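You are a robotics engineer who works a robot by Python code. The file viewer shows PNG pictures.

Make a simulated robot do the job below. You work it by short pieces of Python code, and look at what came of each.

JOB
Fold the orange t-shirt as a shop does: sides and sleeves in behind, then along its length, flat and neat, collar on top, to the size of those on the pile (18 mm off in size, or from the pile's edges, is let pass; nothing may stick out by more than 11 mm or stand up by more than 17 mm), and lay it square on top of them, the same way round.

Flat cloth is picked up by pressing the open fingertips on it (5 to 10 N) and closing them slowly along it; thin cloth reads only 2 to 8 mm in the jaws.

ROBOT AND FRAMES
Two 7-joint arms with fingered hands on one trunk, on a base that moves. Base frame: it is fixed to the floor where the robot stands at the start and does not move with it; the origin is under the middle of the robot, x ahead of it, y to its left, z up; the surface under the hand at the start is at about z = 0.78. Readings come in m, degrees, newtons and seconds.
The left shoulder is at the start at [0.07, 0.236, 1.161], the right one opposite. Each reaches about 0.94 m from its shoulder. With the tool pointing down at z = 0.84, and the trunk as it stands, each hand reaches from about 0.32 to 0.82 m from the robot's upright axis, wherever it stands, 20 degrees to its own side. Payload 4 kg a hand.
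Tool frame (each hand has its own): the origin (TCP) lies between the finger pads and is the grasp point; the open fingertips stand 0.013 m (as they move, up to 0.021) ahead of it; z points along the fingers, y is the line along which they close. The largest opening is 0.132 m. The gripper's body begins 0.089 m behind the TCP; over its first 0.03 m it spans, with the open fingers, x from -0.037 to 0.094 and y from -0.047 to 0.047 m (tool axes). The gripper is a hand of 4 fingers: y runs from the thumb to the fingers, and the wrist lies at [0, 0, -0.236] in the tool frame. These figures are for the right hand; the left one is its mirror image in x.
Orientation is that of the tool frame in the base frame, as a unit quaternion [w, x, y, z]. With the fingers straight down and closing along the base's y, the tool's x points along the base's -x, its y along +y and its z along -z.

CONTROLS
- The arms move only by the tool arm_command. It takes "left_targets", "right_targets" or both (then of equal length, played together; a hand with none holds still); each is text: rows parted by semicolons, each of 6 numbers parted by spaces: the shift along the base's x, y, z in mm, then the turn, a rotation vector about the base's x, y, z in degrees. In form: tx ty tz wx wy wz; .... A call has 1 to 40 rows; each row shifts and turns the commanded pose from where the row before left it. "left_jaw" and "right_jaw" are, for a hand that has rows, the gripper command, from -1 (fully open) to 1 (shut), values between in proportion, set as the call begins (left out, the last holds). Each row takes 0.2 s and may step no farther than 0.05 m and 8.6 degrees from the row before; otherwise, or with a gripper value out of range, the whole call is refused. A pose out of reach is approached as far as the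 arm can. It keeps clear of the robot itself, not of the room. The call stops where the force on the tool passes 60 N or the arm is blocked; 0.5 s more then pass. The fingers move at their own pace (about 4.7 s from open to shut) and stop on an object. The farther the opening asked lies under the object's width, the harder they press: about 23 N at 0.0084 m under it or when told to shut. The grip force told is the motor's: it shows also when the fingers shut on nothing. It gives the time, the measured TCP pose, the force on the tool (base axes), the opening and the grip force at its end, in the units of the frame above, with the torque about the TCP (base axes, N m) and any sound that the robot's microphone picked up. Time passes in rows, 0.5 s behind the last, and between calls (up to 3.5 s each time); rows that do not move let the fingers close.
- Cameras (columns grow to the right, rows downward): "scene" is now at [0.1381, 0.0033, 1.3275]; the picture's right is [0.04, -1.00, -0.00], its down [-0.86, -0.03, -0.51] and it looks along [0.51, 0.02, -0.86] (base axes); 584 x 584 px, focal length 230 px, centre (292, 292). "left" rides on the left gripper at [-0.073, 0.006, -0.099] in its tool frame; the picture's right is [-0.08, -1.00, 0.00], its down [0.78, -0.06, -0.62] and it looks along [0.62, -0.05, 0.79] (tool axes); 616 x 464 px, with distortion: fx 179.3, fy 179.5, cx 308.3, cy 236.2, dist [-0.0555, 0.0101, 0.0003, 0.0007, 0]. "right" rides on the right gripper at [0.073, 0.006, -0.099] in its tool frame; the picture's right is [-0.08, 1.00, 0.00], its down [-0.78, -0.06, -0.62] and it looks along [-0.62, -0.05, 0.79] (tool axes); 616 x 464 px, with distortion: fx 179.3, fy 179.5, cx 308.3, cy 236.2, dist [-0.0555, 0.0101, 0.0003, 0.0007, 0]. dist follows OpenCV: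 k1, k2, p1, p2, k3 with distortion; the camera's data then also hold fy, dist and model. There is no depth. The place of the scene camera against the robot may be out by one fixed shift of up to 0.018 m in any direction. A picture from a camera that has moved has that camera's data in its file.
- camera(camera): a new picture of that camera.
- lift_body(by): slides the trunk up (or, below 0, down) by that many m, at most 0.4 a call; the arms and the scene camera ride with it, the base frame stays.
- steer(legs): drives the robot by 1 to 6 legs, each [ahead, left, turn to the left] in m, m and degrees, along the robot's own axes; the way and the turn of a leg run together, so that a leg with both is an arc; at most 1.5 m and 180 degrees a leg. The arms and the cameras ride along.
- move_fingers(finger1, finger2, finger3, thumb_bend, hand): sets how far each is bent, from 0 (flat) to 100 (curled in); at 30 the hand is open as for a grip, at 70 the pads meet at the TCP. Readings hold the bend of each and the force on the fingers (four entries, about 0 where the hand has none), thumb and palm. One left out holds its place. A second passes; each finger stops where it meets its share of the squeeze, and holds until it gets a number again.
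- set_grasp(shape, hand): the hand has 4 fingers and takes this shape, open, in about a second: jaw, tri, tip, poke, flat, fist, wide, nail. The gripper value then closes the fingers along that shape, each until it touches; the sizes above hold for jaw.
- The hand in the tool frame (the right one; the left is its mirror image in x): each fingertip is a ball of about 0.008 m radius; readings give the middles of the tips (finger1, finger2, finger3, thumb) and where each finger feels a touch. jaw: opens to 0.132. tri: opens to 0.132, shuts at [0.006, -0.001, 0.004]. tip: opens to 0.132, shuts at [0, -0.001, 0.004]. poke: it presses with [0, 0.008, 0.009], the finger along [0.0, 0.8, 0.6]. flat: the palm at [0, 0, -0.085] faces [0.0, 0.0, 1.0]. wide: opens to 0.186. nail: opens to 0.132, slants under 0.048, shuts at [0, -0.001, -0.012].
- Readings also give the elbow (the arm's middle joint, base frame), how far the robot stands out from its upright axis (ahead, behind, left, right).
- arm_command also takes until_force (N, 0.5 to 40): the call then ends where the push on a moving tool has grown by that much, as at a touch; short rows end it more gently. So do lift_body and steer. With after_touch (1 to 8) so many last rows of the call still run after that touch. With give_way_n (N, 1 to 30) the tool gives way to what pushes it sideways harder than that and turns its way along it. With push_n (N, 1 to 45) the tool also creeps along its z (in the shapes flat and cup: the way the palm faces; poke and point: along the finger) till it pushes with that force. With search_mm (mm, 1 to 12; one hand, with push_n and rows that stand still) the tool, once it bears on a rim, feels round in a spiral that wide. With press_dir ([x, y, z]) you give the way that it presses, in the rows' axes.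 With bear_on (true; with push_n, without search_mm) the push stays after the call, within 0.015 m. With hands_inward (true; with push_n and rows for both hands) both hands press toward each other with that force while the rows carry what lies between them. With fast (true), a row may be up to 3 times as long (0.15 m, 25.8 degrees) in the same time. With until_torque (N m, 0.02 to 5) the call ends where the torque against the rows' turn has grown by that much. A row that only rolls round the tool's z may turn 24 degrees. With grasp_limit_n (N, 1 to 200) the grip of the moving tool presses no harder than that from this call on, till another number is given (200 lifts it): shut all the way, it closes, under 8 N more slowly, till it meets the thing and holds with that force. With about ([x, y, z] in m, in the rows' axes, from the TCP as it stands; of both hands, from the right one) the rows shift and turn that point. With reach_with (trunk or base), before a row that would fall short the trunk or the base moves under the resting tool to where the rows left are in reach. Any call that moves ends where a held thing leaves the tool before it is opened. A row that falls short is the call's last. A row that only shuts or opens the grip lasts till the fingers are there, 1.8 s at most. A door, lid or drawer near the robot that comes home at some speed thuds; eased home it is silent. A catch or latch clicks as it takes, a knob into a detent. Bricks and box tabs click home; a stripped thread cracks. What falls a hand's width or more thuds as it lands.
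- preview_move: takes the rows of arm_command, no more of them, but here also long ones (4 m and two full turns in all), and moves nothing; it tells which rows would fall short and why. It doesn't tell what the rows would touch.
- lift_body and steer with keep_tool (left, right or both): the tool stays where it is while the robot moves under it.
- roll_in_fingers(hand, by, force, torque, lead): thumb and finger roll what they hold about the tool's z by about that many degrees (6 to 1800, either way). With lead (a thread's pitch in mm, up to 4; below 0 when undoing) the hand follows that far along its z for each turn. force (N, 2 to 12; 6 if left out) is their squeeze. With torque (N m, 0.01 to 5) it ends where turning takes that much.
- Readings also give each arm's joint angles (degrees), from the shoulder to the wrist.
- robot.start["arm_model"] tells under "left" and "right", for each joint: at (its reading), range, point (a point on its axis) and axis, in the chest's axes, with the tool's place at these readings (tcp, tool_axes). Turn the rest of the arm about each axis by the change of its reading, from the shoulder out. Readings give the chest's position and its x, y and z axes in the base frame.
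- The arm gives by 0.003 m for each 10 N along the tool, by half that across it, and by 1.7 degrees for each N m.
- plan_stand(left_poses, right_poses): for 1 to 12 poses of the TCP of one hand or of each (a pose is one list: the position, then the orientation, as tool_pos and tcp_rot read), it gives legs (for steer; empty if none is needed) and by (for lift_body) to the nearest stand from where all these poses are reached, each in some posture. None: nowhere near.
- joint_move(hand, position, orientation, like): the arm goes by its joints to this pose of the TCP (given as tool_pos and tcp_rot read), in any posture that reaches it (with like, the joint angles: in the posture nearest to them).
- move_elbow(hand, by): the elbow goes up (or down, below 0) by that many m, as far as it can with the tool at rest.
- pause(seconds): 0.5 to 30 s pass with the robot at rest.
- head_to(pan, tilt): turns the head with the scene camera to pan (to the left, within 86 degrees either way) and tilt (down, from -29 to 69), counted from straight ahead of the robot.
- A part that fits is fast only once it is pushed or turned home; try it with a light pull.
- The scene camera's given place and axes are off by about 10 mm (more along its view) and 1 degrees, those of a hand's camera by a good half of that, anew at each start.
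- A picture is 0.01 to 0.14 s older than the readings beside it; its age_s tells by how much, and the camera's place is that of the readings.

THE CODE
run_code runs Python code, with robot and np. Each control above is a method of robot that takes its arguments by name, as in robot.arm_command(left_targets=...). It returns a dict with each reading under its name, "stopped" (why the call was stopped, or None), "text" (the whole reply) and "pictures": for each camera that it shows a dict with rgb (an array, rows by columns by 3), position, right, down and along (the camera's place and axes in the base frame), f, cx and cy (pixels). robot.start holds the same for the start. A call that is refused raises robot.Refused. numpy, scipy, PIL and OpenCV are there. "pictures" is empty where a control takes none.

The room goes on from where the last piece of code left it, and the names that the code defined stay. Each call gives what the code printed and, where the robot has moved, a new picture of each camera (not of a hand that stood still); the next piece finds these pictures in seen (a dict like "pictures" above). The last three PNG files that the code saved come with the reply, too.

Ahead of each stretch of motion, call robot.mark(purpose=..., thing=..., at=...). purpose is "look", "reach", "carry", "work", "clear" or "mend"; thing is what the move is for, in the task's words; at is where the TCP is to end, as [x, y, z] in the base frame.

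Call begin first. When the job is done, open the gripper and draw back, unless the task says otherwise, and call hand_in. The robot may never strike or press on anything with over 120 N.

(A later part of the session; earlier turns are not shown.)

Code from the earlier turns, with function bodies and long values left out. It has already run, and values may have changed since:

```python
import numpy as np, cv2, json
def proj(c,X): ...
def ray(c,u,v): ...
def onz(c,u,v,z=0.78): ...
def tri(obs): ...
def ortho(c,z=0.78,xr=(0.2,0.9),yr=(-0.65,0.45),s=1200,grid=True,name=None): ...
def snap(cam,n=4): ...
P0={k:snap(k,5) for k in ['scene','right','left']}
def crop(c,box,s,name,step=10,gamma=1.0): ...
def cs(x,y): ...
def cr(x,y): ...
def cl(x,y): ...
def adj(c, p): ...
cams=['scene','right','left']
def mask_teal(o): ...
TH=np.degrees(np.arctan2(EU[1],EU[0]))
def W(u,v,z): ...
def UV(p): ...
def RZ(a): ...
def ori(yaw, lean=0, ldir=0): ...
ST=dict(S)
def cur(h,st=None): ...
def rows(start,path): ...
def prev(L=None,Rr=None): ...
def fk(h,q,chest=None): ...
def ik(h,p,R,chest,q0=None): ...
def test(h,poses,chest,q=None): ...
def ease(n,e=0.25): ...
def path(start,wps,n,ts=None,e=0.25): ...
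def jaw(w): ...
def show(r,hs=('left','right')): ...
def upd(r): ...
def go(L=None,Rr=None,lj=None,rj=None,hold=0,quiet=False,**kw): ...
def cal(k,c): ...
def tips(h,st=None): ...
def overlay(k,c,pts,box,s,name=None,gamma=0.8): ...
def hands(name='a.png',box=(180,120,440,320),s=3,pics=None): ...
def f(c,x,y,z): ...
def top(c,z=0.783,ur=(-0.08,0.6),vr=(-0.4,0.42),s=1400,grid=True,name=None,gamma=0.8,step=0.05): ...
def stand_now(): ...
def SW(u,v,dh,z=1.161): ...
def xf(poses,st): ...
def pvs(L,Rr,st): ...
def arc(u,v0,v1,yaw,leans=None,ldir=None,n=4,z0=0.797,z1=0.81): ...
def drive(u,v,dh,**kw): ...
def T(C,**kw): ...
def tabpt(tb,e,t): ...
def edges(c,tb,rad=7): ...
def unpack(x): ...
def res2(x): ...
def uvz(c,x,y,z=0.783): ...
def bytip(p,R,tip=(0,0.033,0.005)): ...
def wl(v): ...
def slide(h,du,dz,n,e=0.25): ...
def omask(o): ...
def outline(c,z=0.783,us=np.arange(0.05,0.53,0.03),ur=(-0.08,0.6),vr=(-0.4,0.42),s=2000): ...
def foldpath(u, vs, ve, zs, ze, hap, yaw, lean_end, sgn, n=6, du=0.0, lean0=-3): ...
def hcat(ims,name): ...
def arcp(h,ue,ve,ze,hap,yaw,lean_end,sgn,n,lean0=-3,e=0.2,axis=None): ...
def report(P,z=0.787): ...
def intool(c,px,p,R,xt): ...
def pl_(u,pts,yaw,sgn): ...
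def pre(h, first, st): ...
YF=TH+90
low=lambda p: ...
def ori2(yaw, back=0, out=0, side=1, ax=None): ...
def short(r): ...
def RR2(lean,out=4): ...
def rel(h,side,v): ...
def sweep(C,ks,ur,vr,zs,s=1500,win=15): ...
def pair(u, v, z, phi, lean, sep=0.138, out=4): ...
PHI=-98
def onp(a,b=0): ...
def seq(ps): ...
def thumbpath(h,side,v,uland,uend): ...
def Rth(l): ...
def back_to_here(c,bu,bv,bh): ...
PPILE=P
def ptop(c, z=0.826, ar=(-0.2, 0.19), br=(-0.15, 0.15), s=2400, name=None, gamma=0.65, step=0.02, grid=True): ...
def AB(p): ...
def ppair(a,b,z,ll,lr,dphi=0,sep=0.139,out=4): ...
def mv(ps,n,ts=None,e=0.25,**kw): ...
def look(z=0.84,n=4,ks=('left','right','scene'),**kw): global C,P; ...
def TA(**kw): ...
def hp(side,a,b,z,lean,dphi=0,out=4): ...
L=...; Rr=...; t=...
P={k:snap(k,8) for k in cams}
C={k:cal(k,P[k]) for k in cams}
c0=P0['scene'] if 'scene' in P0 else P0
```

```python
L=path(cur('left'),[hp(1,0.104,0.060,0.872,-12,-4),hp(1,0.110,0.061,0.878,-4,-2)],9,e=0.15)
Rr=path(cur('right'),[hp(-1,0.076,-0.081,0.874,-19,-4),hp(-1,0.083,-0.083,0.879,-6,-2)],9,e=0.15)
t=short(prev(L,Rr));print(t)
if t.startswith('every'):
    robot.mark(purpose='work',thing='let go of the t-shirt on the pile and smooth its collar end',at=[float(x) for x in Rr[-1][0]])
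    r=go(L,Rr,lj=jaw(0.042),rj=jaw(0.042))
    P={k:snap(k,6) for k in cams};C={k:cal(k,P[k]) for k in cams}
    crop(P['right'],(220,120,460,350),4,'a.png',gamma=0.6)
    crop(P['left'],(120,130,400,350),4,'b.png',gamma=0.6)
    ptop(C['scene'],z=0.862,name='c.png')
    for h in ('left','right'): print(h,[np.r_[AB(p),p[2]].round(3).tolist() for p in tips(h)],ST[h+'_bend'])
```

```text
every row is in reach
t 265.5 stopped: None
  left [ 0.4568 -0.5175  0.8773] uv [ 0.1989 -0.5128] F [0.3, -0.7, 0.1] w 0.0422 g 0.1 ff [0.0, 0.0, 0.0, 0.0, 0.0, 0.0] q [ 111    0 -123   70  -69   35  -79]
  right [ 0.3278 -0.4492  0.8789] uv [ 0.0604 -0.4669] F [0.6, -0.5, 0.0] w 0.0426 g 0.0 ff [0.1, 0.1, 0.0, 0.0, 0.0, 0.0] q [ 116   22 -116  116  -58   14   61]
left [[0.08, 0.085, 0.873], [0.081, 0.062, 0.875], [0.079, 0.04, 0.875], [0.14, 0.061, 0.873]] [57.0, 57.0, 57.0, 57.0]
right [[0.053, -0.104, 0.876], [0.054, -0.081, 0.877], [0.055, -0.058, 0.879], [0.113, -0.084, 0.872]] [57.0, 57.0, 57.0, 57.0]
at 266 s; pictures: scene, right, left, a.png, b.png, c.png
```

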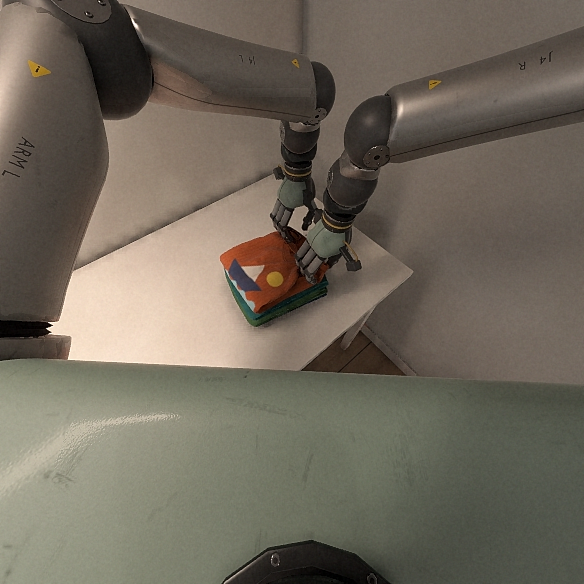

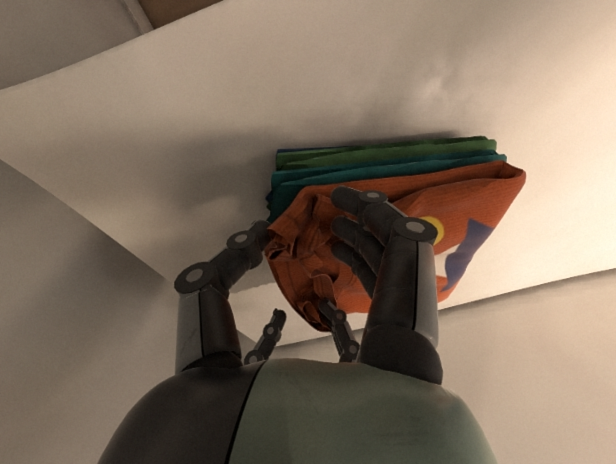

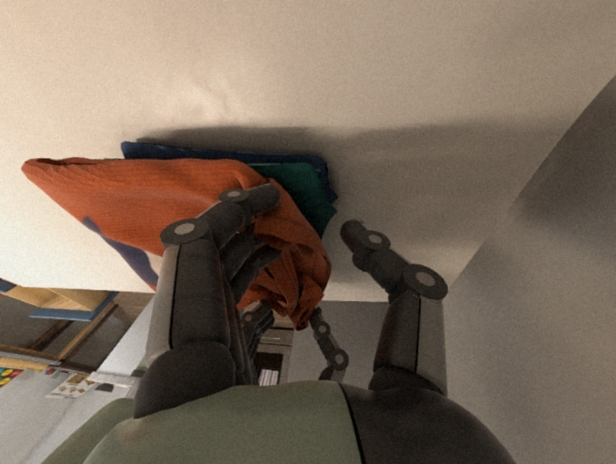

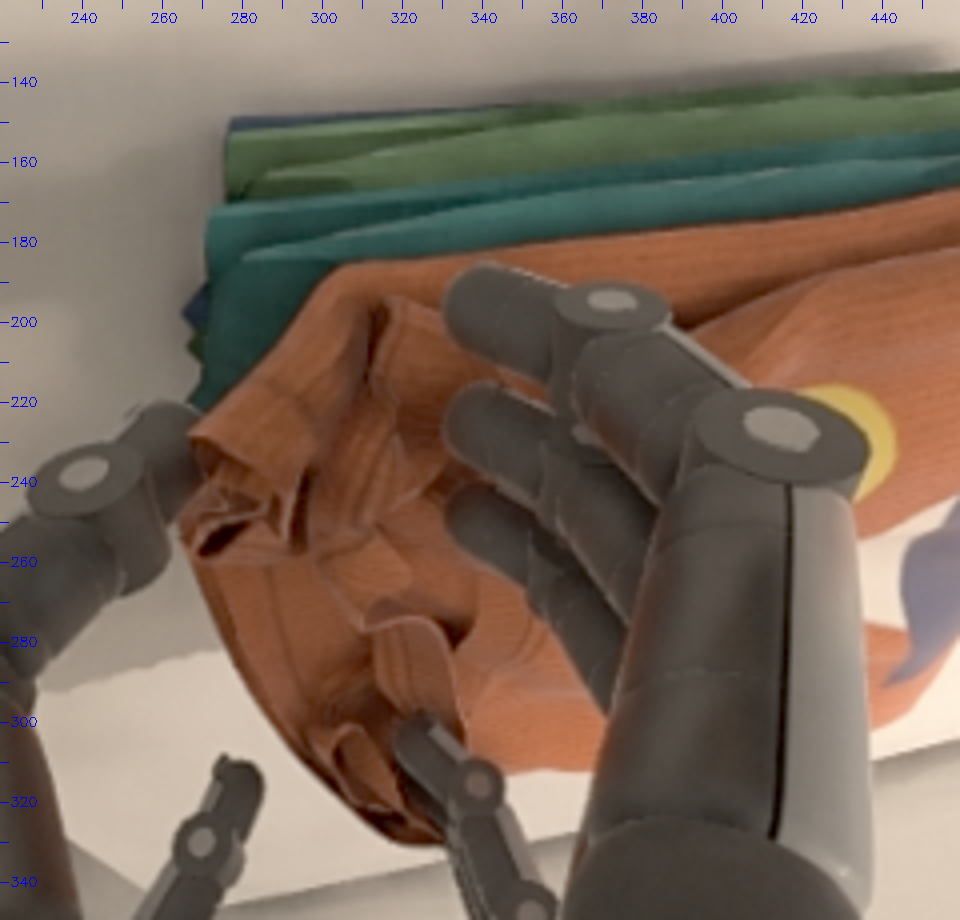

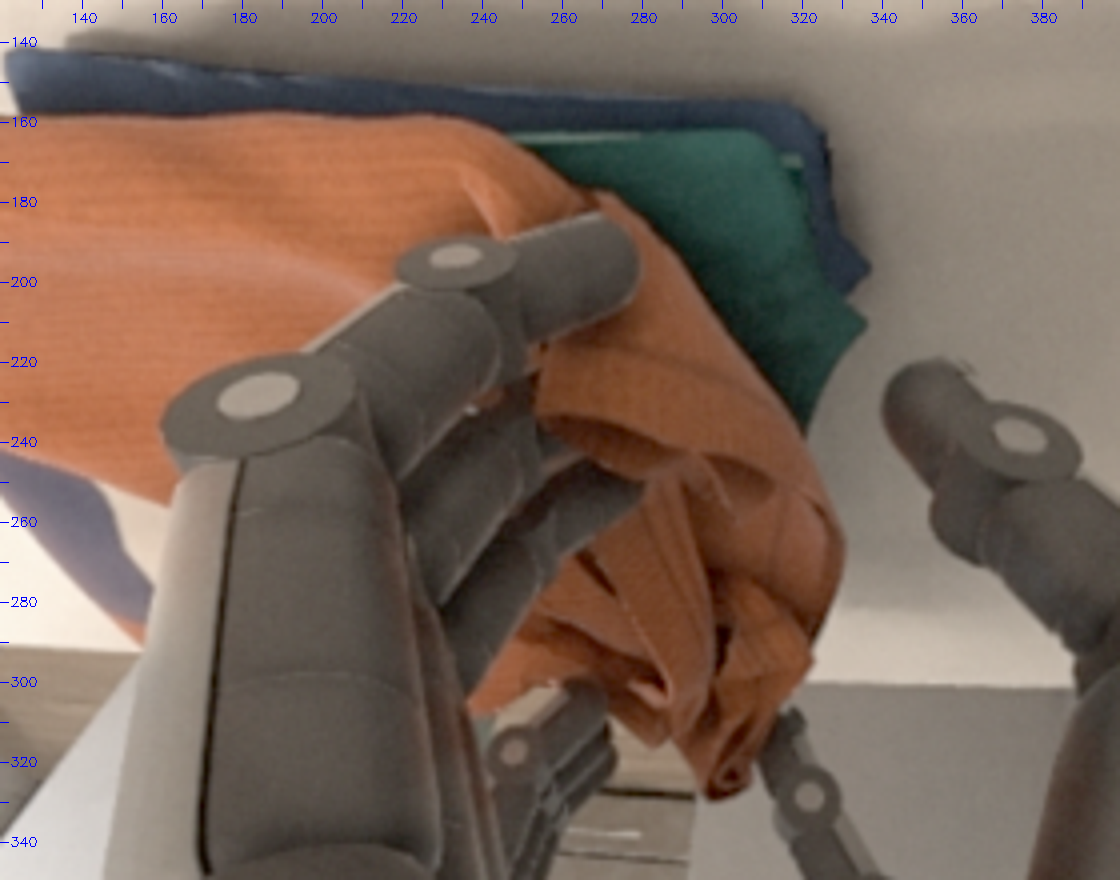

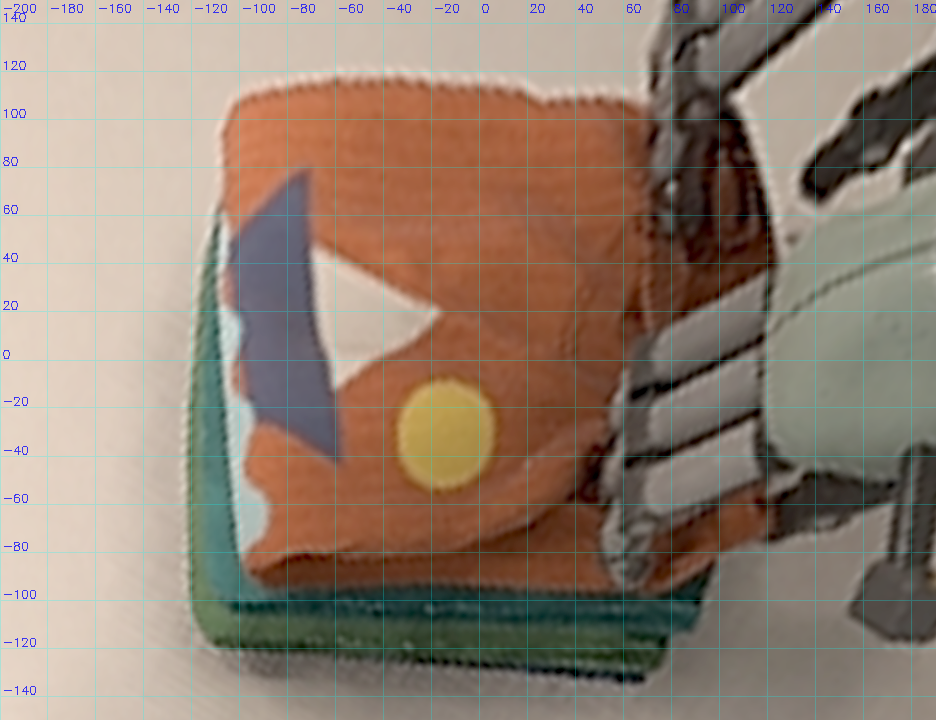

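```python
FT=(0,0.029,0.0055)
def ft(side,a,b,z,lean,dphi=0,out=4,tip=FT):
    R=hp(side,a,b,z,lean,dphi,out)[1];return bytip(W(*onp(a,b),z),R,tip)
ts=[0,0.3,0.55,0.78,1]
L=path(cur('left'),[ft(1,0.097,0.064,0.871,2),ft(1,0.116,0.066,0.863,7),ft(1,0.134,0.068,0.858,11),ft(1,0.146,0.070,0.895,14)],13,ts=ts,e=0.12)
Rr=path(cur('right'),[ft(-1,0.080,-0.077,0.870,2),ft(-1,0.105,-0.075,0.862,7),ft(-1,0.128,-0.075,0.857,11),ft(-1,0.142,-0.076,0.895,14)],13,ts=ts,e=0.12)
t=short(prev(L,Rr));print(t)
if t.startswith('every'):
    r=go(L,Rr)
    P={k:snap(k,6) for k in cams};C={k:cal(k,P[k]) for k in cams}
    crop(P['right'],(300,140,560,350),4,'a.png',gamma=0.6)
    crop(P['left'],(60,130,320,350),4,'b.png',gamma=0.6)
    ptop(C['scene'],z=0.862,name='c.png')
```

```text
every row is in reach
t 269.3 stopped: None
  left [ 0.4463 -0.581   0.9077] uv [ 0.1991 -0.5772] F [0.2, -0.4, -0.1] w 0.0422 g 0.0 ff [0.0, 0.0, 0.0, 0.1, 0.1, 0.0] q [ 109    8 -114   75  -58   25  -73]
  right [ 0.3064 -0.5323  0.9064] uv [ 0.0531 -0.5524] F [0.4, -0.1, 0.1] w 0.0426 g 0.0 ff [0.1, 0.0, 0.0, 0.1, 0.1, 0.0] q [ 123   16 -121  114  -69   10   59]
at 269 s; pictures: scene, right, left, a.png, b.png, c.png
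```

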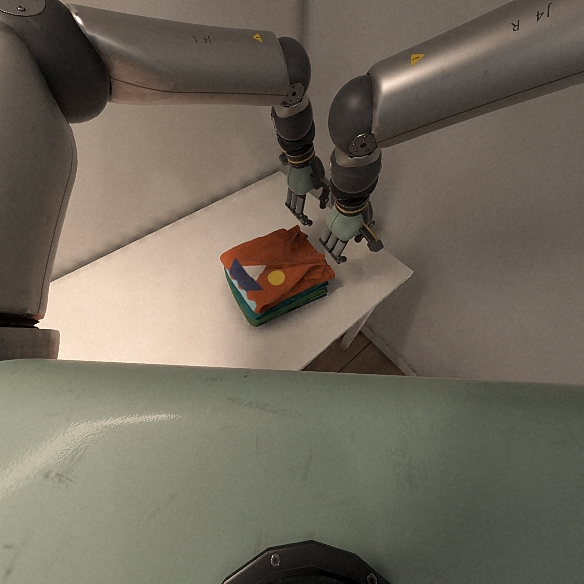

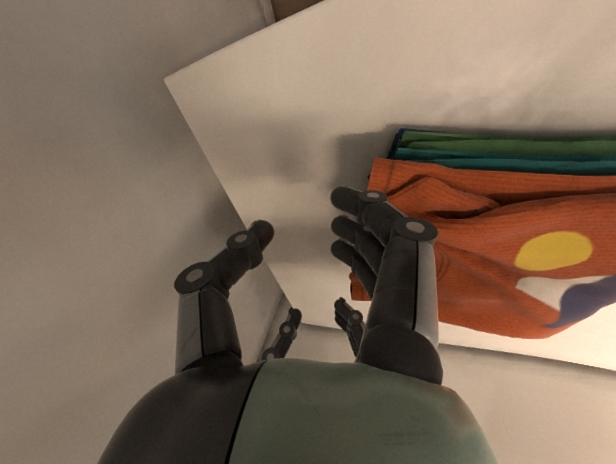

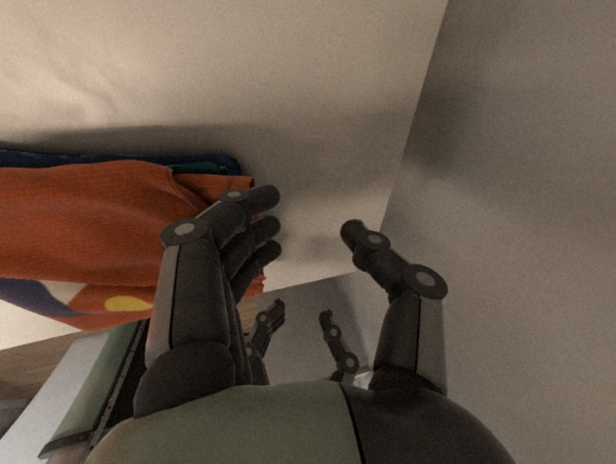

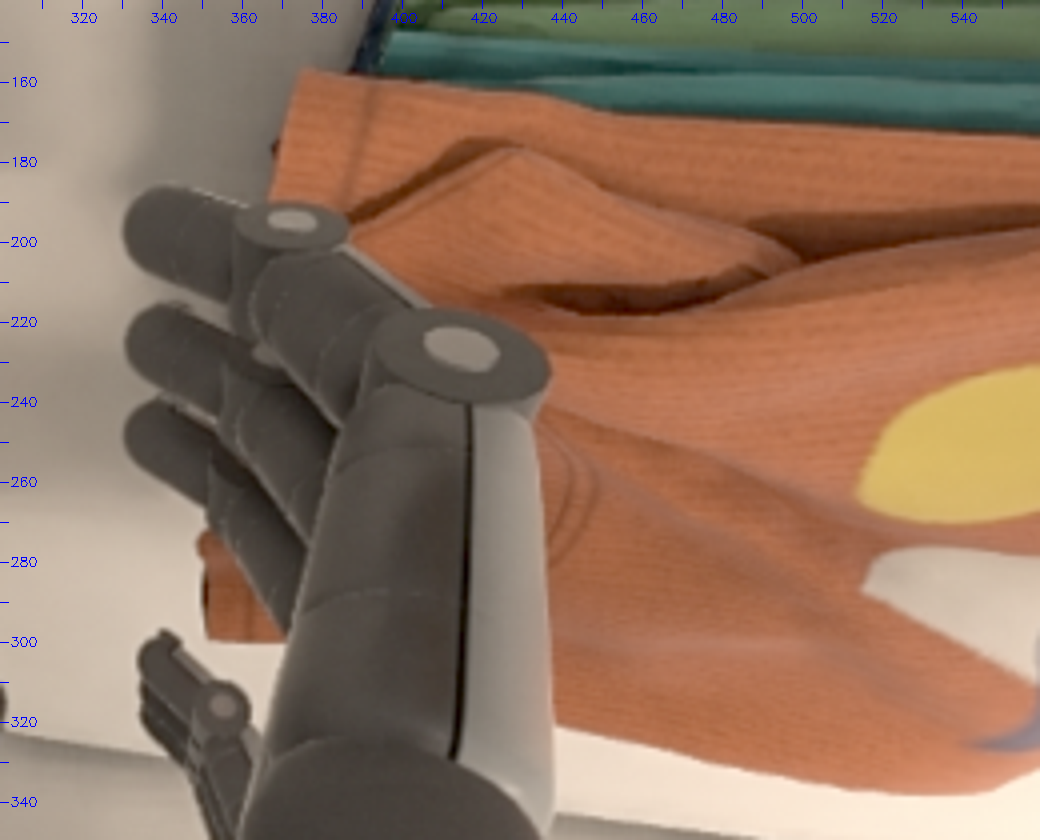

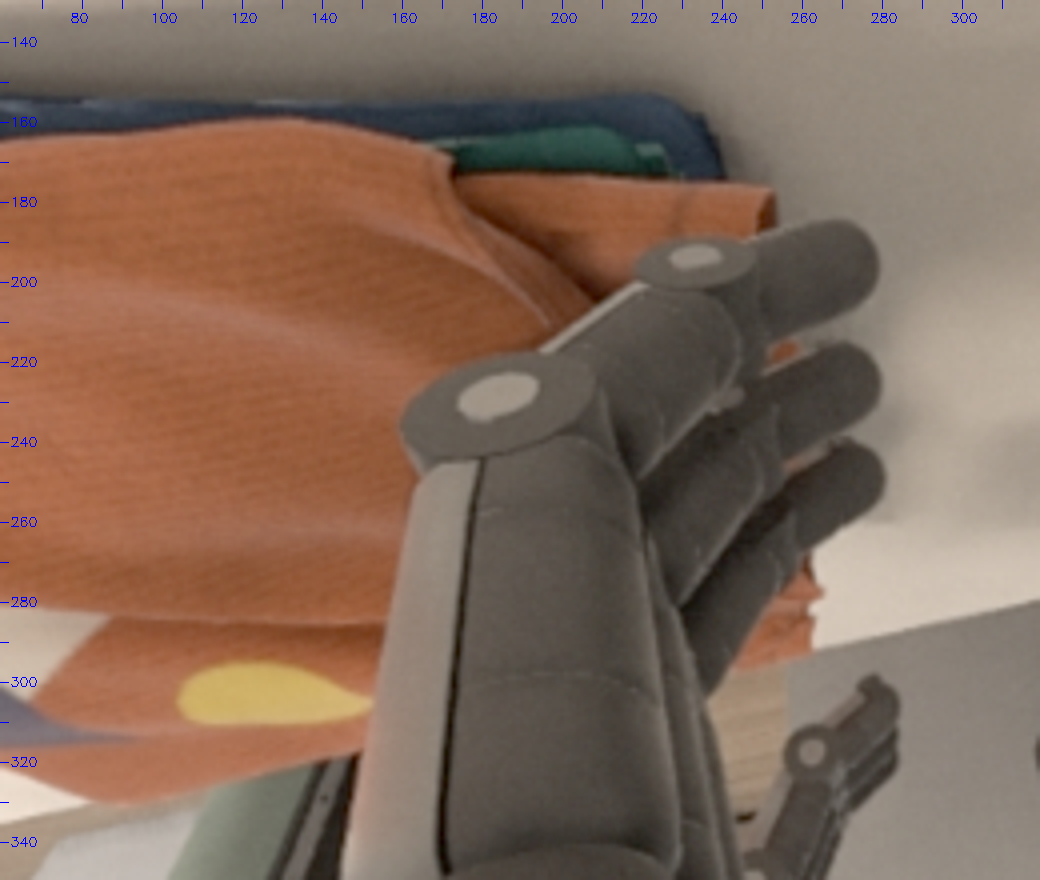

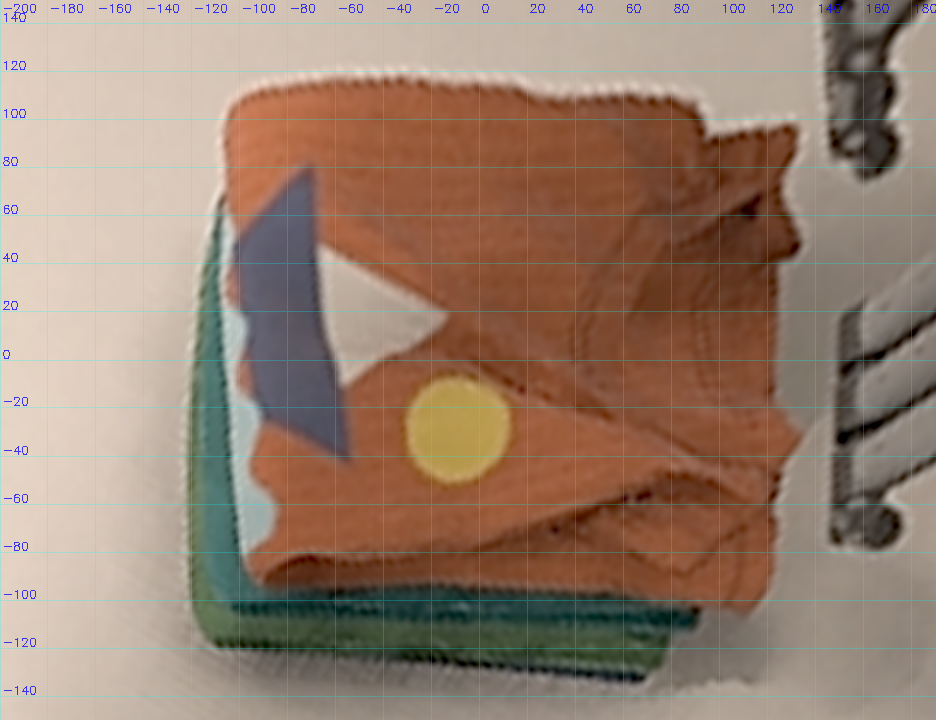

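```python
P={k:snap(k,10) for k in cams};PA=P
# align the scene camera to the hand cameras at this stand, by the teal collar points seen before
Cp={k:cal(k,PPILE[k]) for k in cams}
Xn,_=tri([(Cp['right'],203.7,147.5),(Cp['left'],388.7,208.8)]);Xf,_=tri([(Cp['right'],222.8,195),(Cp['left'],410.5,166.3)])
dd=[]
for X,uv in ((Xn,(324.7,266.3)),(Xf,(303.8,241))):
    o,d=ray(Cp['scene'],*uv);e=X-o;dd.append(e-d*(e@d))
SSH=np.mean(dd,0);print('scene shift',np.round(dd,4))
def calx(k,c):
    c=cal(k,c)
    if k=='scene': c=dict(c);c['position']=np.array(c['position'])+SSH
    return c
C={k:calx(k,P[k]) for k in cams}
crop(P['scene'],(210,215,345,335),8,'a.png',gamma=0.55)
crop(P['right'],(340,110,616,360),4,'b.png',gamma=0.6)
crop(P['left'],(0,130,280,350),4,'c.png',gamma=0.6)
```

```text
scene shift [[-0.0074 -0.0008 -0.0021]
 [-0.0076 -0.0008 -0.0036]]
at 269 s; pictures: a.png, b.png, c.png
```

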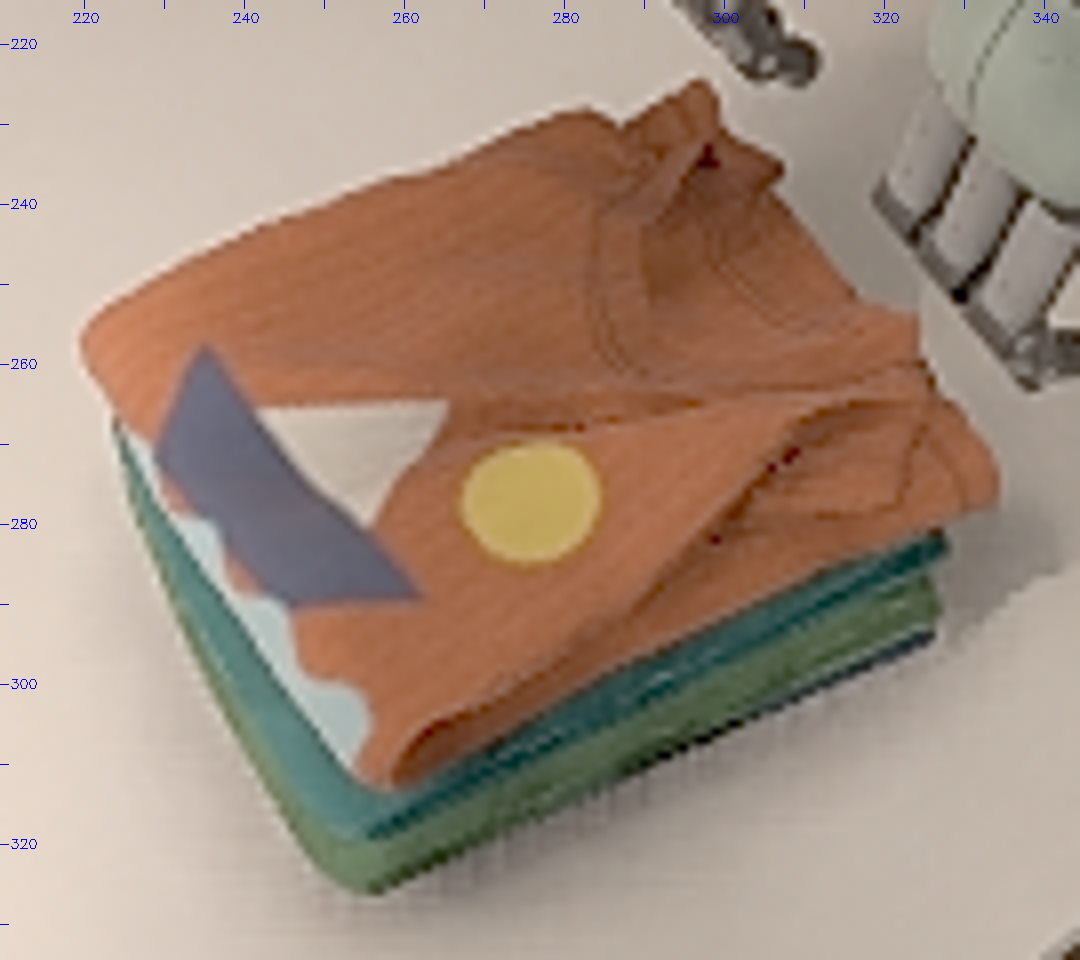

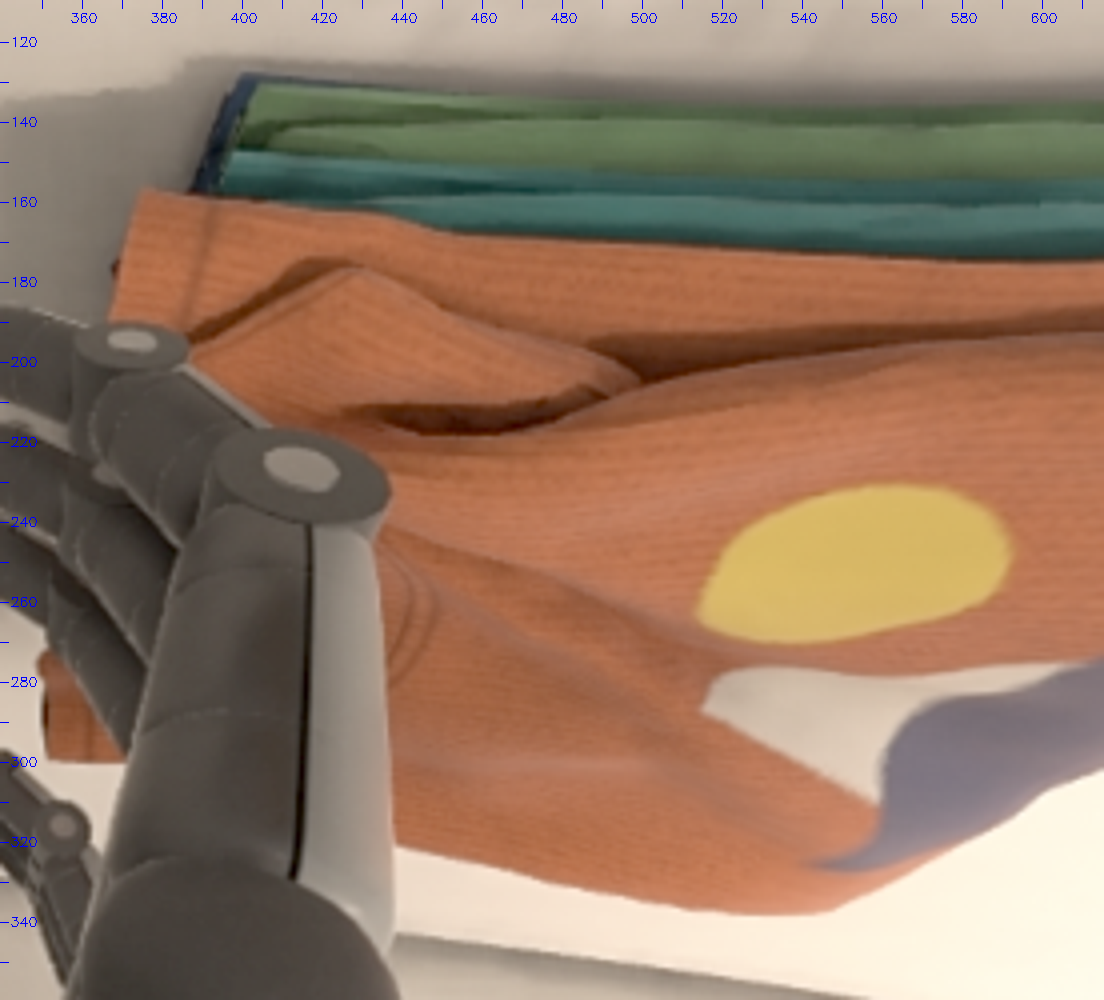

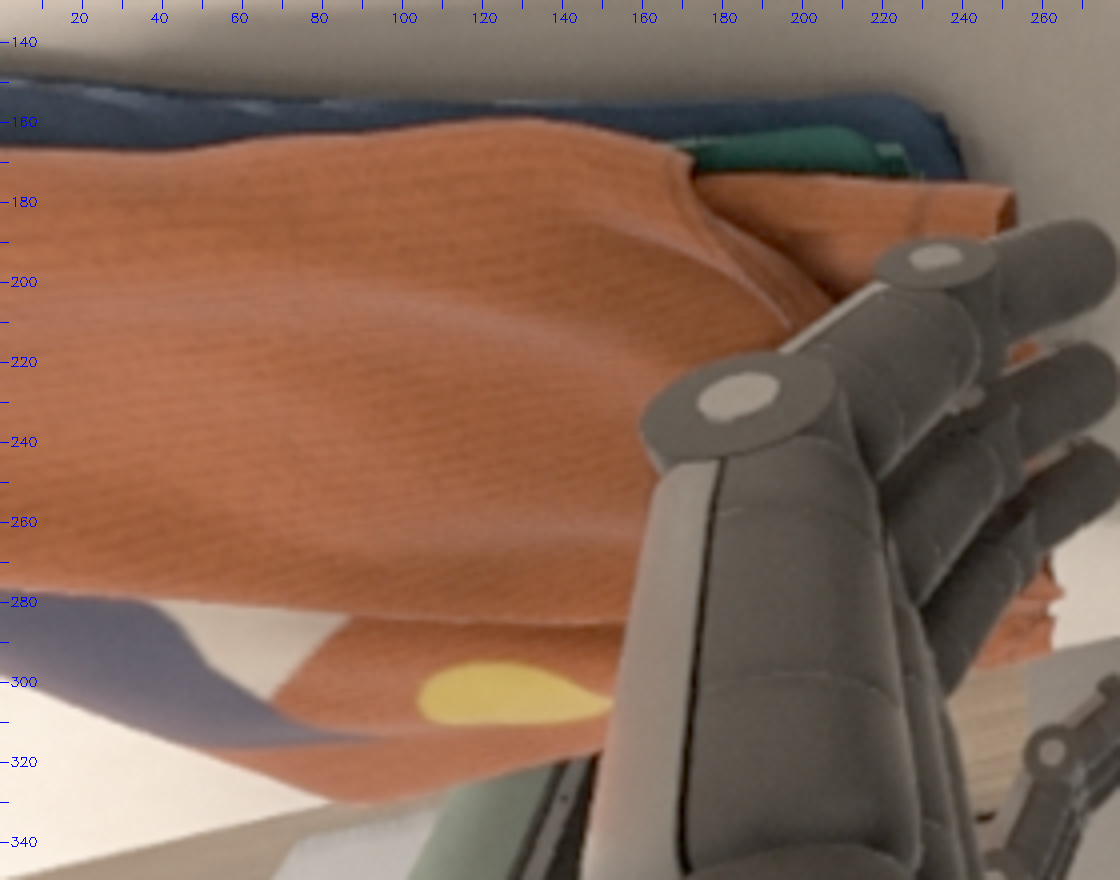

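```python
pts={'sail tip':dict(scene=(265.7,264.5),right=(514.5,287)),
'hull far tip':dict(scene=(235.3,257.2),right=(540,325.5)),
'hull near tip':dict(scene=(263,289.3),left=(96,314)),
'sail far base':dict(scene=(241.5,265.5),right=(559,311)),
'sail near base':dict(scene=(256,280.5),left=(67,304)),
'sun ctr':dict(scene=(275.7,277.4),right=(553,250),left=(126,303)),
'near shoulder':dict(scene=(321.5,278.5),right=(428,176.5)),
'near hem corner':dict(scene=(334,277.5),right=(374.5,157)),
'far hem corner':dict(scene=(297.5,224.5),left=(252.5,176.5),right=(351,299)),
'far shoulder':dict(scene=(284,228.5),left=(171,168)),
'near collar pt':dict(scene=(324,253.5),left=(264.5,278)),
'neck bottom':dict(scene=(284,255),right=(448,262))}
for k,v in pts.items(): print(k,*TA(**v))
ptop(C['scene'],z=0.86,name='a.png')
ptop(C['right'],z=0.85,name='b.png')
ptop(C['left'],z=0.86,name='c.png')
```

```text
sail tip [-0.0141 -0.0003  0.8751] [array([0. , 0.2]), array([-0.3,  0.5])]
hull far tip [-0.0693  0.0577  0.8776] [array([0.1, 0.4]), array([-0.6,  0.9])]
hull near tip [-0.0513 -0.0564  0.8691] [array([0.4, 0.1]), array([-1.1,  0.1])]
sail far base [-0.0665  0.0283  0.8753] [array([0.1, 0.3]), array([-0.5,  0.6])]
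sail near base [-0.0548 -0.0269  0.8713] [array([0.1, 0. ]), array([-0.6,  0. ])]
sun ctr [-0.013  -0.0444  0.8704] [array([-0.7,  0.8]), array([-5.4,  1.2]), array([0.8, 1.7])]
near shoulder [ 0.087  -0.0976  0.8595] [array([-0.2, -0.3]), array([ 0.2, -1.3])]
near hem corner [ 0.1248 -0.1036  0.8403] [array([0., 0.]), array([0. , 0.1])]
far hem corner [0.1338 0.0895 0.8612] [array([-0.4, -0.3]), array([-3.6,  1.1]), array([-2.2, -1.2])]
far shoulder [0.089  0.0964 0.8628] [array([-1.6, -0.2]), array([8.1, 3.4])]
near collar pt [ 0.1357 -0.0395  0.8627] [array([-0.,  0.]), array([0.1, 0. ])]
neck bottom [0.0406 0.0014 0.8619] [array([0.7, 3.4]), array([-3.3,  7.9])]
at 269 s; pictures: a.png, b.png, c.png
```

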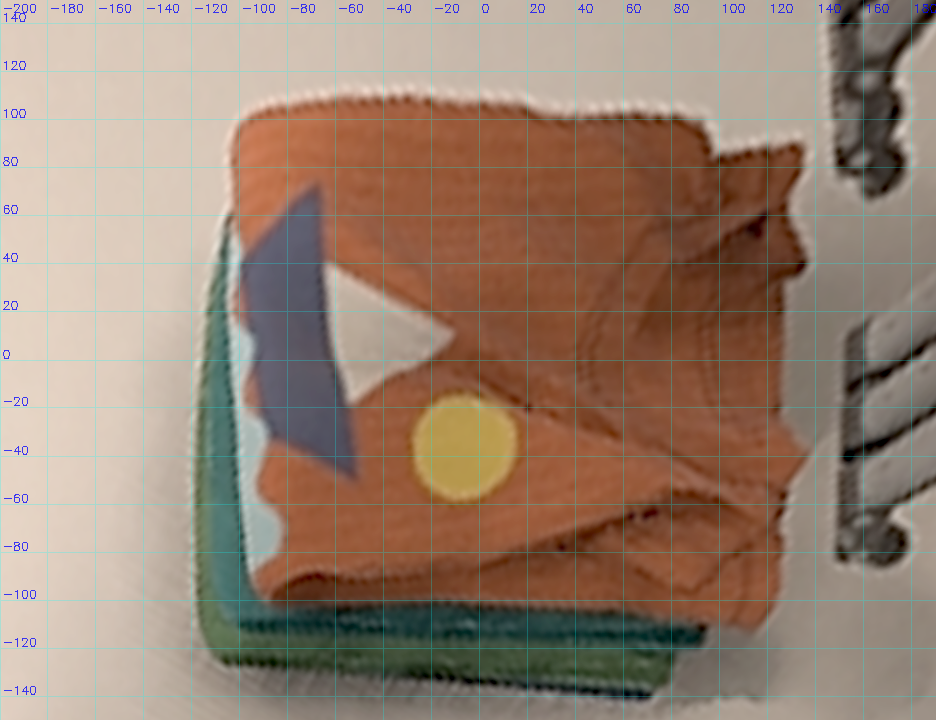

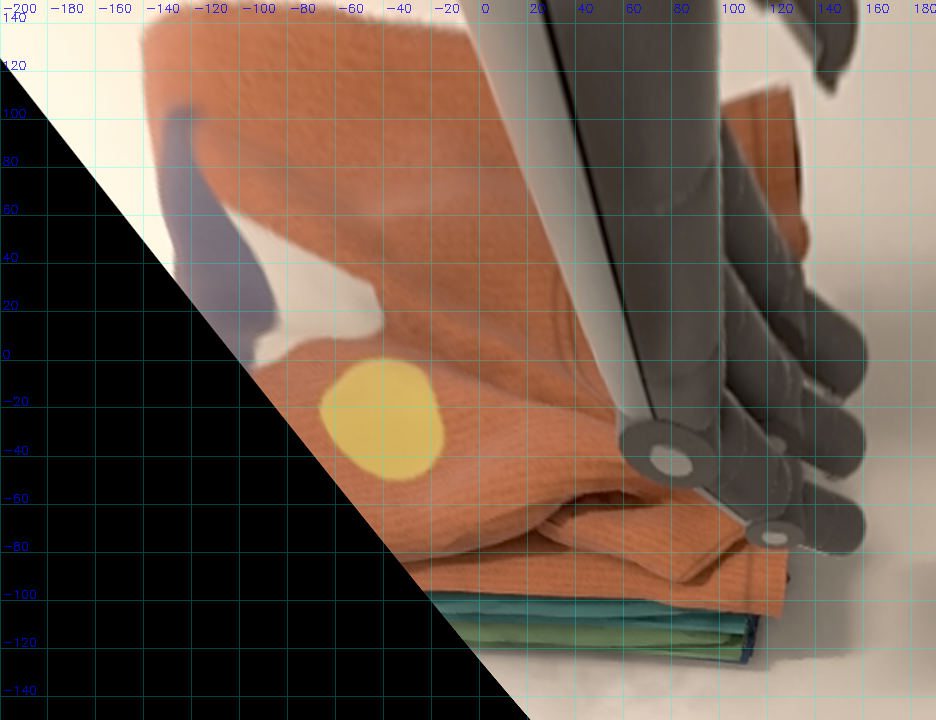

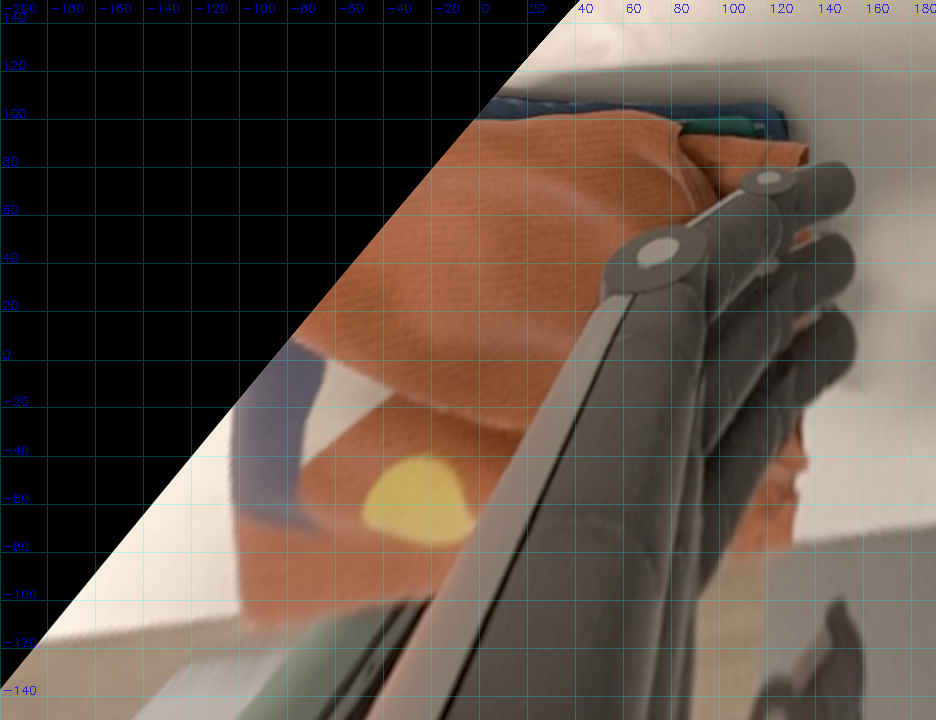

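```python
bb=0.015
def midtips(side,a,b,z,lean,dphi=0,out=0): return bytip(W(*onp(a,b),z),hp(side,a,b,z,lean,dphi,out)[1],(0,-0.0005,0.0045))
for le in (33,28):
    wps=[midtips(1,0.07,0.06,0.935,18),midtips(1,-0.06,0.03,0.93,26),midtips(1,-0.102,bb,0.885,le),midtips(1,-0.097,bb,0.8545,le)]
    L=path(cur('left'),wps,14)
    L2=[midtips(1,-0.083,bb,0.842,le),midtips(1,-0.11,bb,0.846,le)]
    t=short(prev(L+L2,None));print(le,t)
print(ST['left_elbow'],ST['right_elbow'])
```

```text
33 every row is in reach
28 every row is in reach
[0.533, -0.2281, 1.2651] [0.068, -0.5432, 1.3361]
at 269 s; pictures: scene
```

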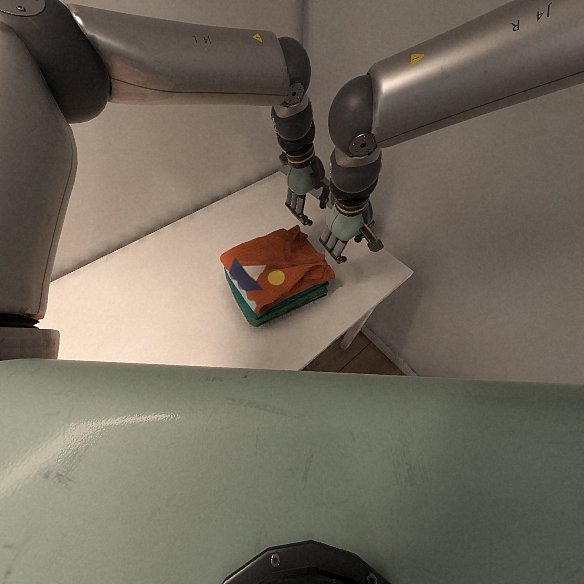

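```python
le=33
wps=[midtips(1,0.07,0.06,0.935,18),midtips(1,-0.06,0.03,0.93,27),midtips(1,-0.104,bb,0.888,le)]
L=path(cur('left'),wps,11)
t=short(prev(L,None));print(t)
if t.startswith('every'):
    robot.mark(purpose='reach',thing='fold edge of the orange t-shirt, to draw it flush with the pile',at=[float(x) for x in midtips(1,-0.097,bb,0.8545,le)[0]])
    r=go(L,None,lj=jaw(0.046))
    P={k:snap(k,8) for k in cams};C={k:calx(k,P[k]) for k in cams};PB=P
    crop(P['left'],(200,90,560,380),3,'a.png',gamma=0.6)
    ptop(C['left'],z=0.86,name='b.png')
    ptop(C['scene'],z=0.86,name='c.png')
    for h in ('left',): print(h,[np.r_[AB(p),p[2]].round(3).tolist() for p in tips(h)],ST[h+'_bend'])
```

```text
every row is in reach
t 272.6 stopped: None
  left [ 0.478  -0.2979  0.8909] uv [ 0.1834 -0.2928] F [0.3, -0.3, 0.2] w 0.0455 g 0.1 ff [0.0, 0.0, 0.1, 0.1, 0.0, 0.0] q [ 114   72 -119  142  -48   -7  -80]
  right [ 0.3071 -0.5316  0.9069] uv [ 0.0537 -0.5516] F [0.5, -0.1, 0.2] w 0.0426 g 0.0 ff [0.0, 0.0, 0.0, 0.1, 0.1, 0.0] q [ 123   16 -121  114  -69   10   58]
left [[-0.13, 0.039, 0.87], [-0.13, 0.016, 0.87], [-0.13, -0.007, 0.87], [-0.078, 0.016, 0.906]] [56.0, 56.0, 56.0, 56.0]
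at 273 s; pictures: scene, left, a.png, b.png, c.png
```

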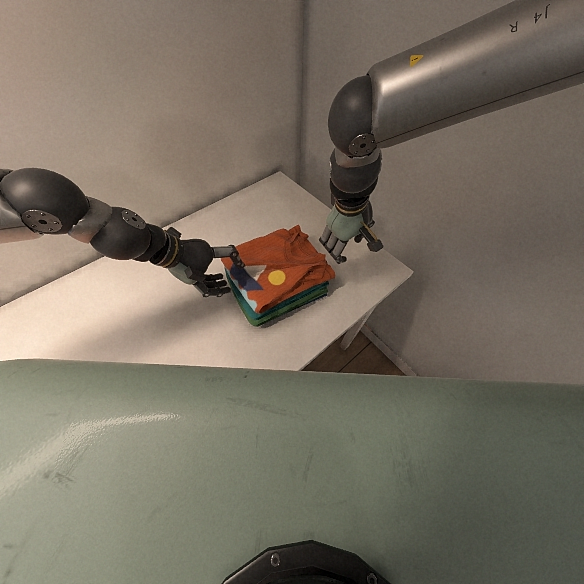

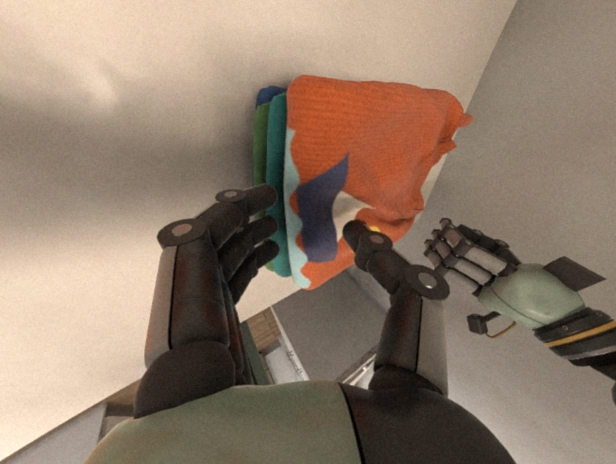

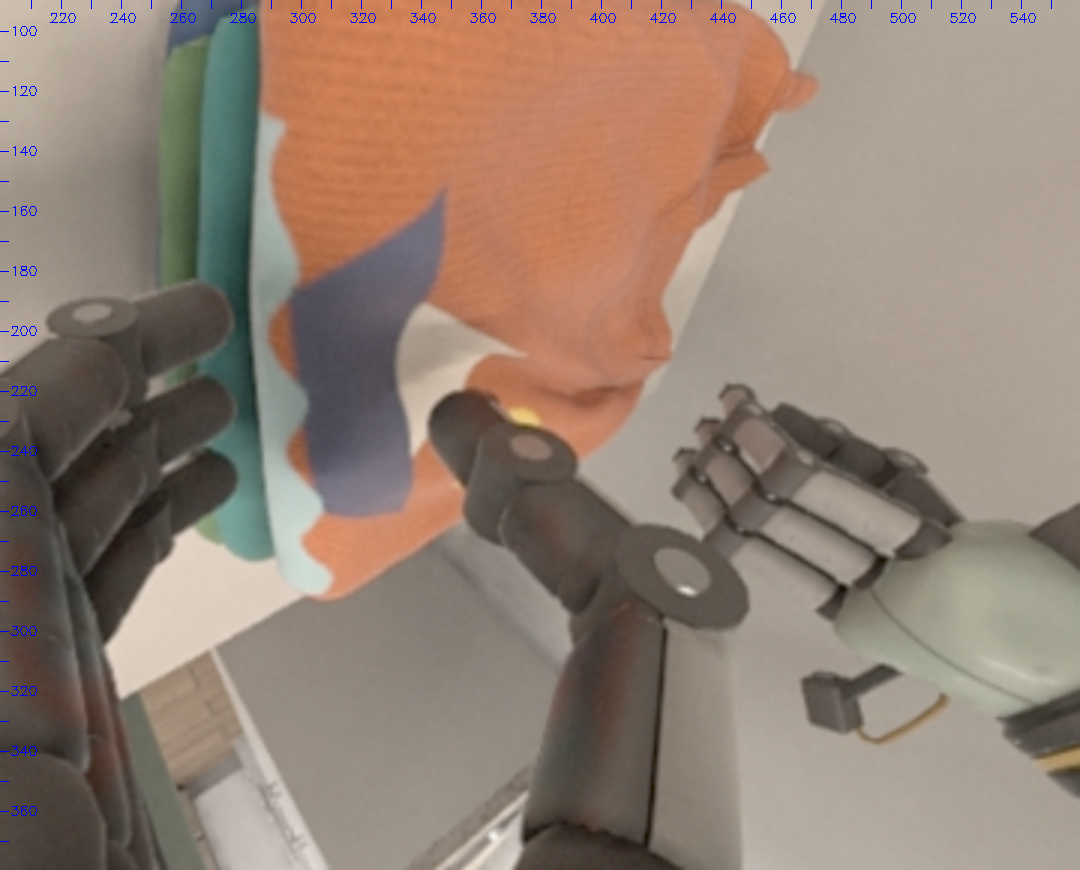

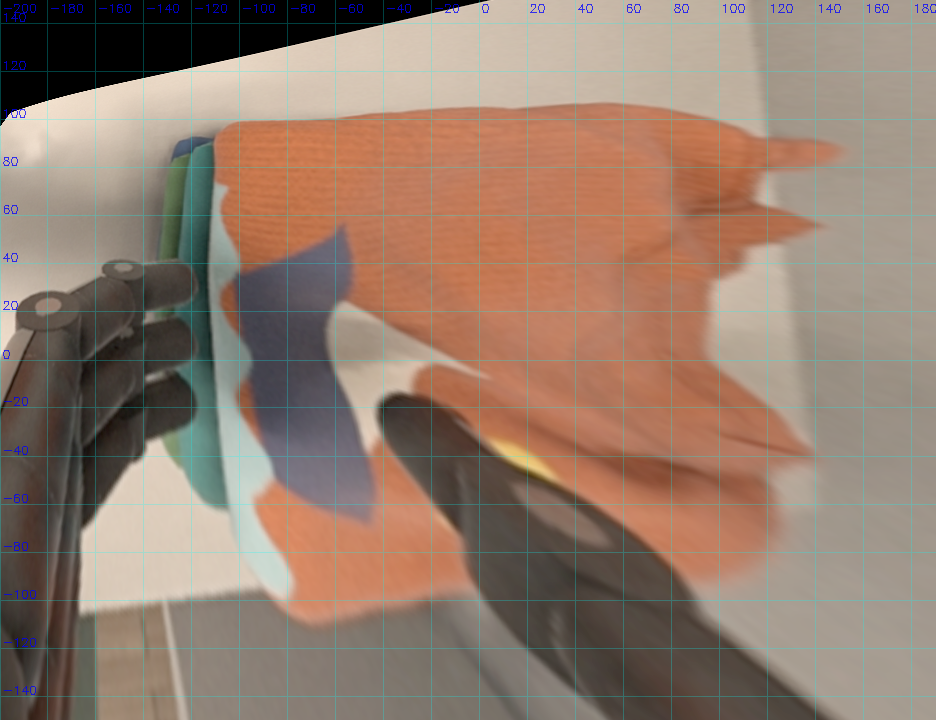

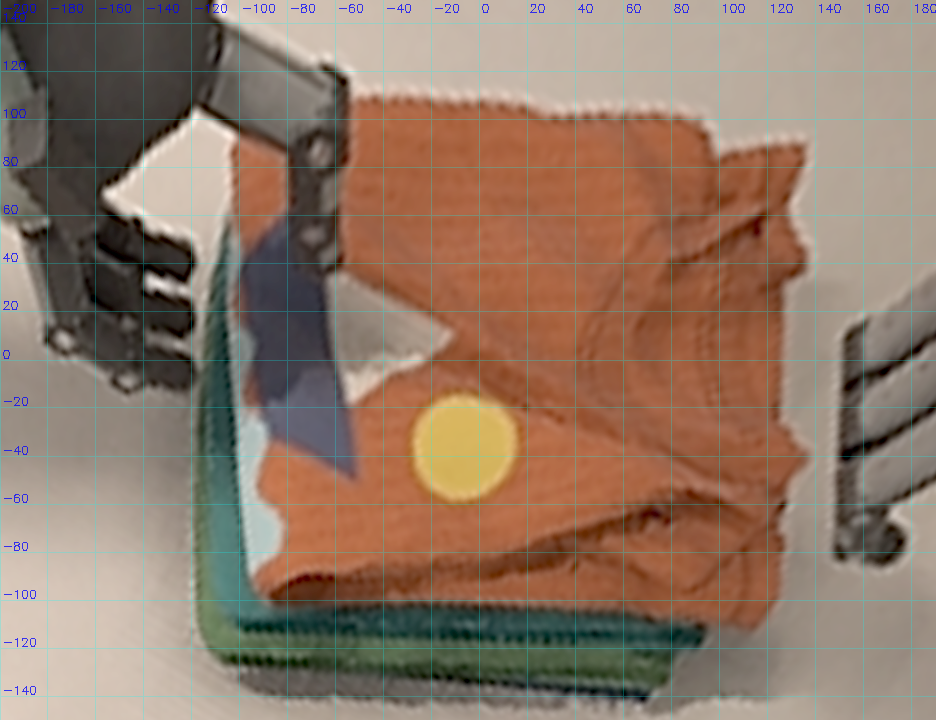

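```python
R33=hp(1,0,0,0,32,0,0)[1]
def byf(a,z,s,b=bb): return bytip(W(*onp(a,b),z),R33,(0,s/2-0.001,0.0055))
L=path(cur('left'),[byf(-0.126,0.839,0.062)],3)
L2=[byf(-0.126+0.034*min(1,k/8),0.839,max(0.018,0.062-0.0056*k)) for k in range(1,10)]
t=short(prev(L+L2,None));print(t)
if t.startswith('every'):
    r=go(L,None)
    if not r['stopped']: r=go(L2,None,lj=jaw(0.002))
    P={k:snap(k,6) for k in cams};C={k:calx(k,P[k]) for k in cams}
    crop(P['left'],(200,50,560,380),3,'a.png',gamma=0.6)
    crop(P['scene'],(180,215,345,335),6,'b.png',gamma=0.55)
    ptop(C['scene'],z=0.86,name='c.png')
    for h in ('left',): print(h,[np.r_[AB(p),p[2]].round(3).tolist() for p in tips(h)],ST[h+'_bend'])
```

```text
every row is in reach
t 273.7 stopped: None
  left [ 0.4762 -0.3005  0.8593] uv [ 0.182  -0.2956] F [0.1, -0.3, -0.2] w 0.0455 g 0.1 ff [0.0, 0.0, 0.1, 0.0, 0.0, 0.0] q [ 110   70 -123  140  -43  -12  -84]
  right [ 0.3069 -0.5318  0.9069] uv [ 0.0535 -0.5518] F [0.6, 0.0, 0.2] w 0.0426 g 0.0 ff [0.1, 0.0, 0.0, 0.1, 0.0, 0.0] q [ 123   16 -121  114  -69   10   58]
t 275.9 stopped: None
  left [ 0.4717 -0.3152  0.8516] uv [ 0.18   -0.3109] F [2.3, 4.4, 9.4] w 0.0261 g 4.3 ff [2.5, 2.3, 4.1, 0.0, 0.0, 0.0] q [ 108   65 -122  137  -42  -12  -82]
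  right [ 0.307  -0.5312  0.907 ] uv [ 0.0535 -0.5512] F [0.6, 0.1, 0.3] w 0.0426 g 0.0 ff [0.1, 0.1, 0.0, 0.0, 0.0, 0.0] q [ 123   16 -121  114  -69   10   58]
left [[-0.108, 0.038, 0.833], [-0.11, 0.014, 0.832], [-0.11, -0.009, 0.832], [-0.073, 0.015, 0.856]] [59.0, 57.0, 58.0, 66.0]
at 278 s; pictures: scene, left, a.png, b.png, c.png
```

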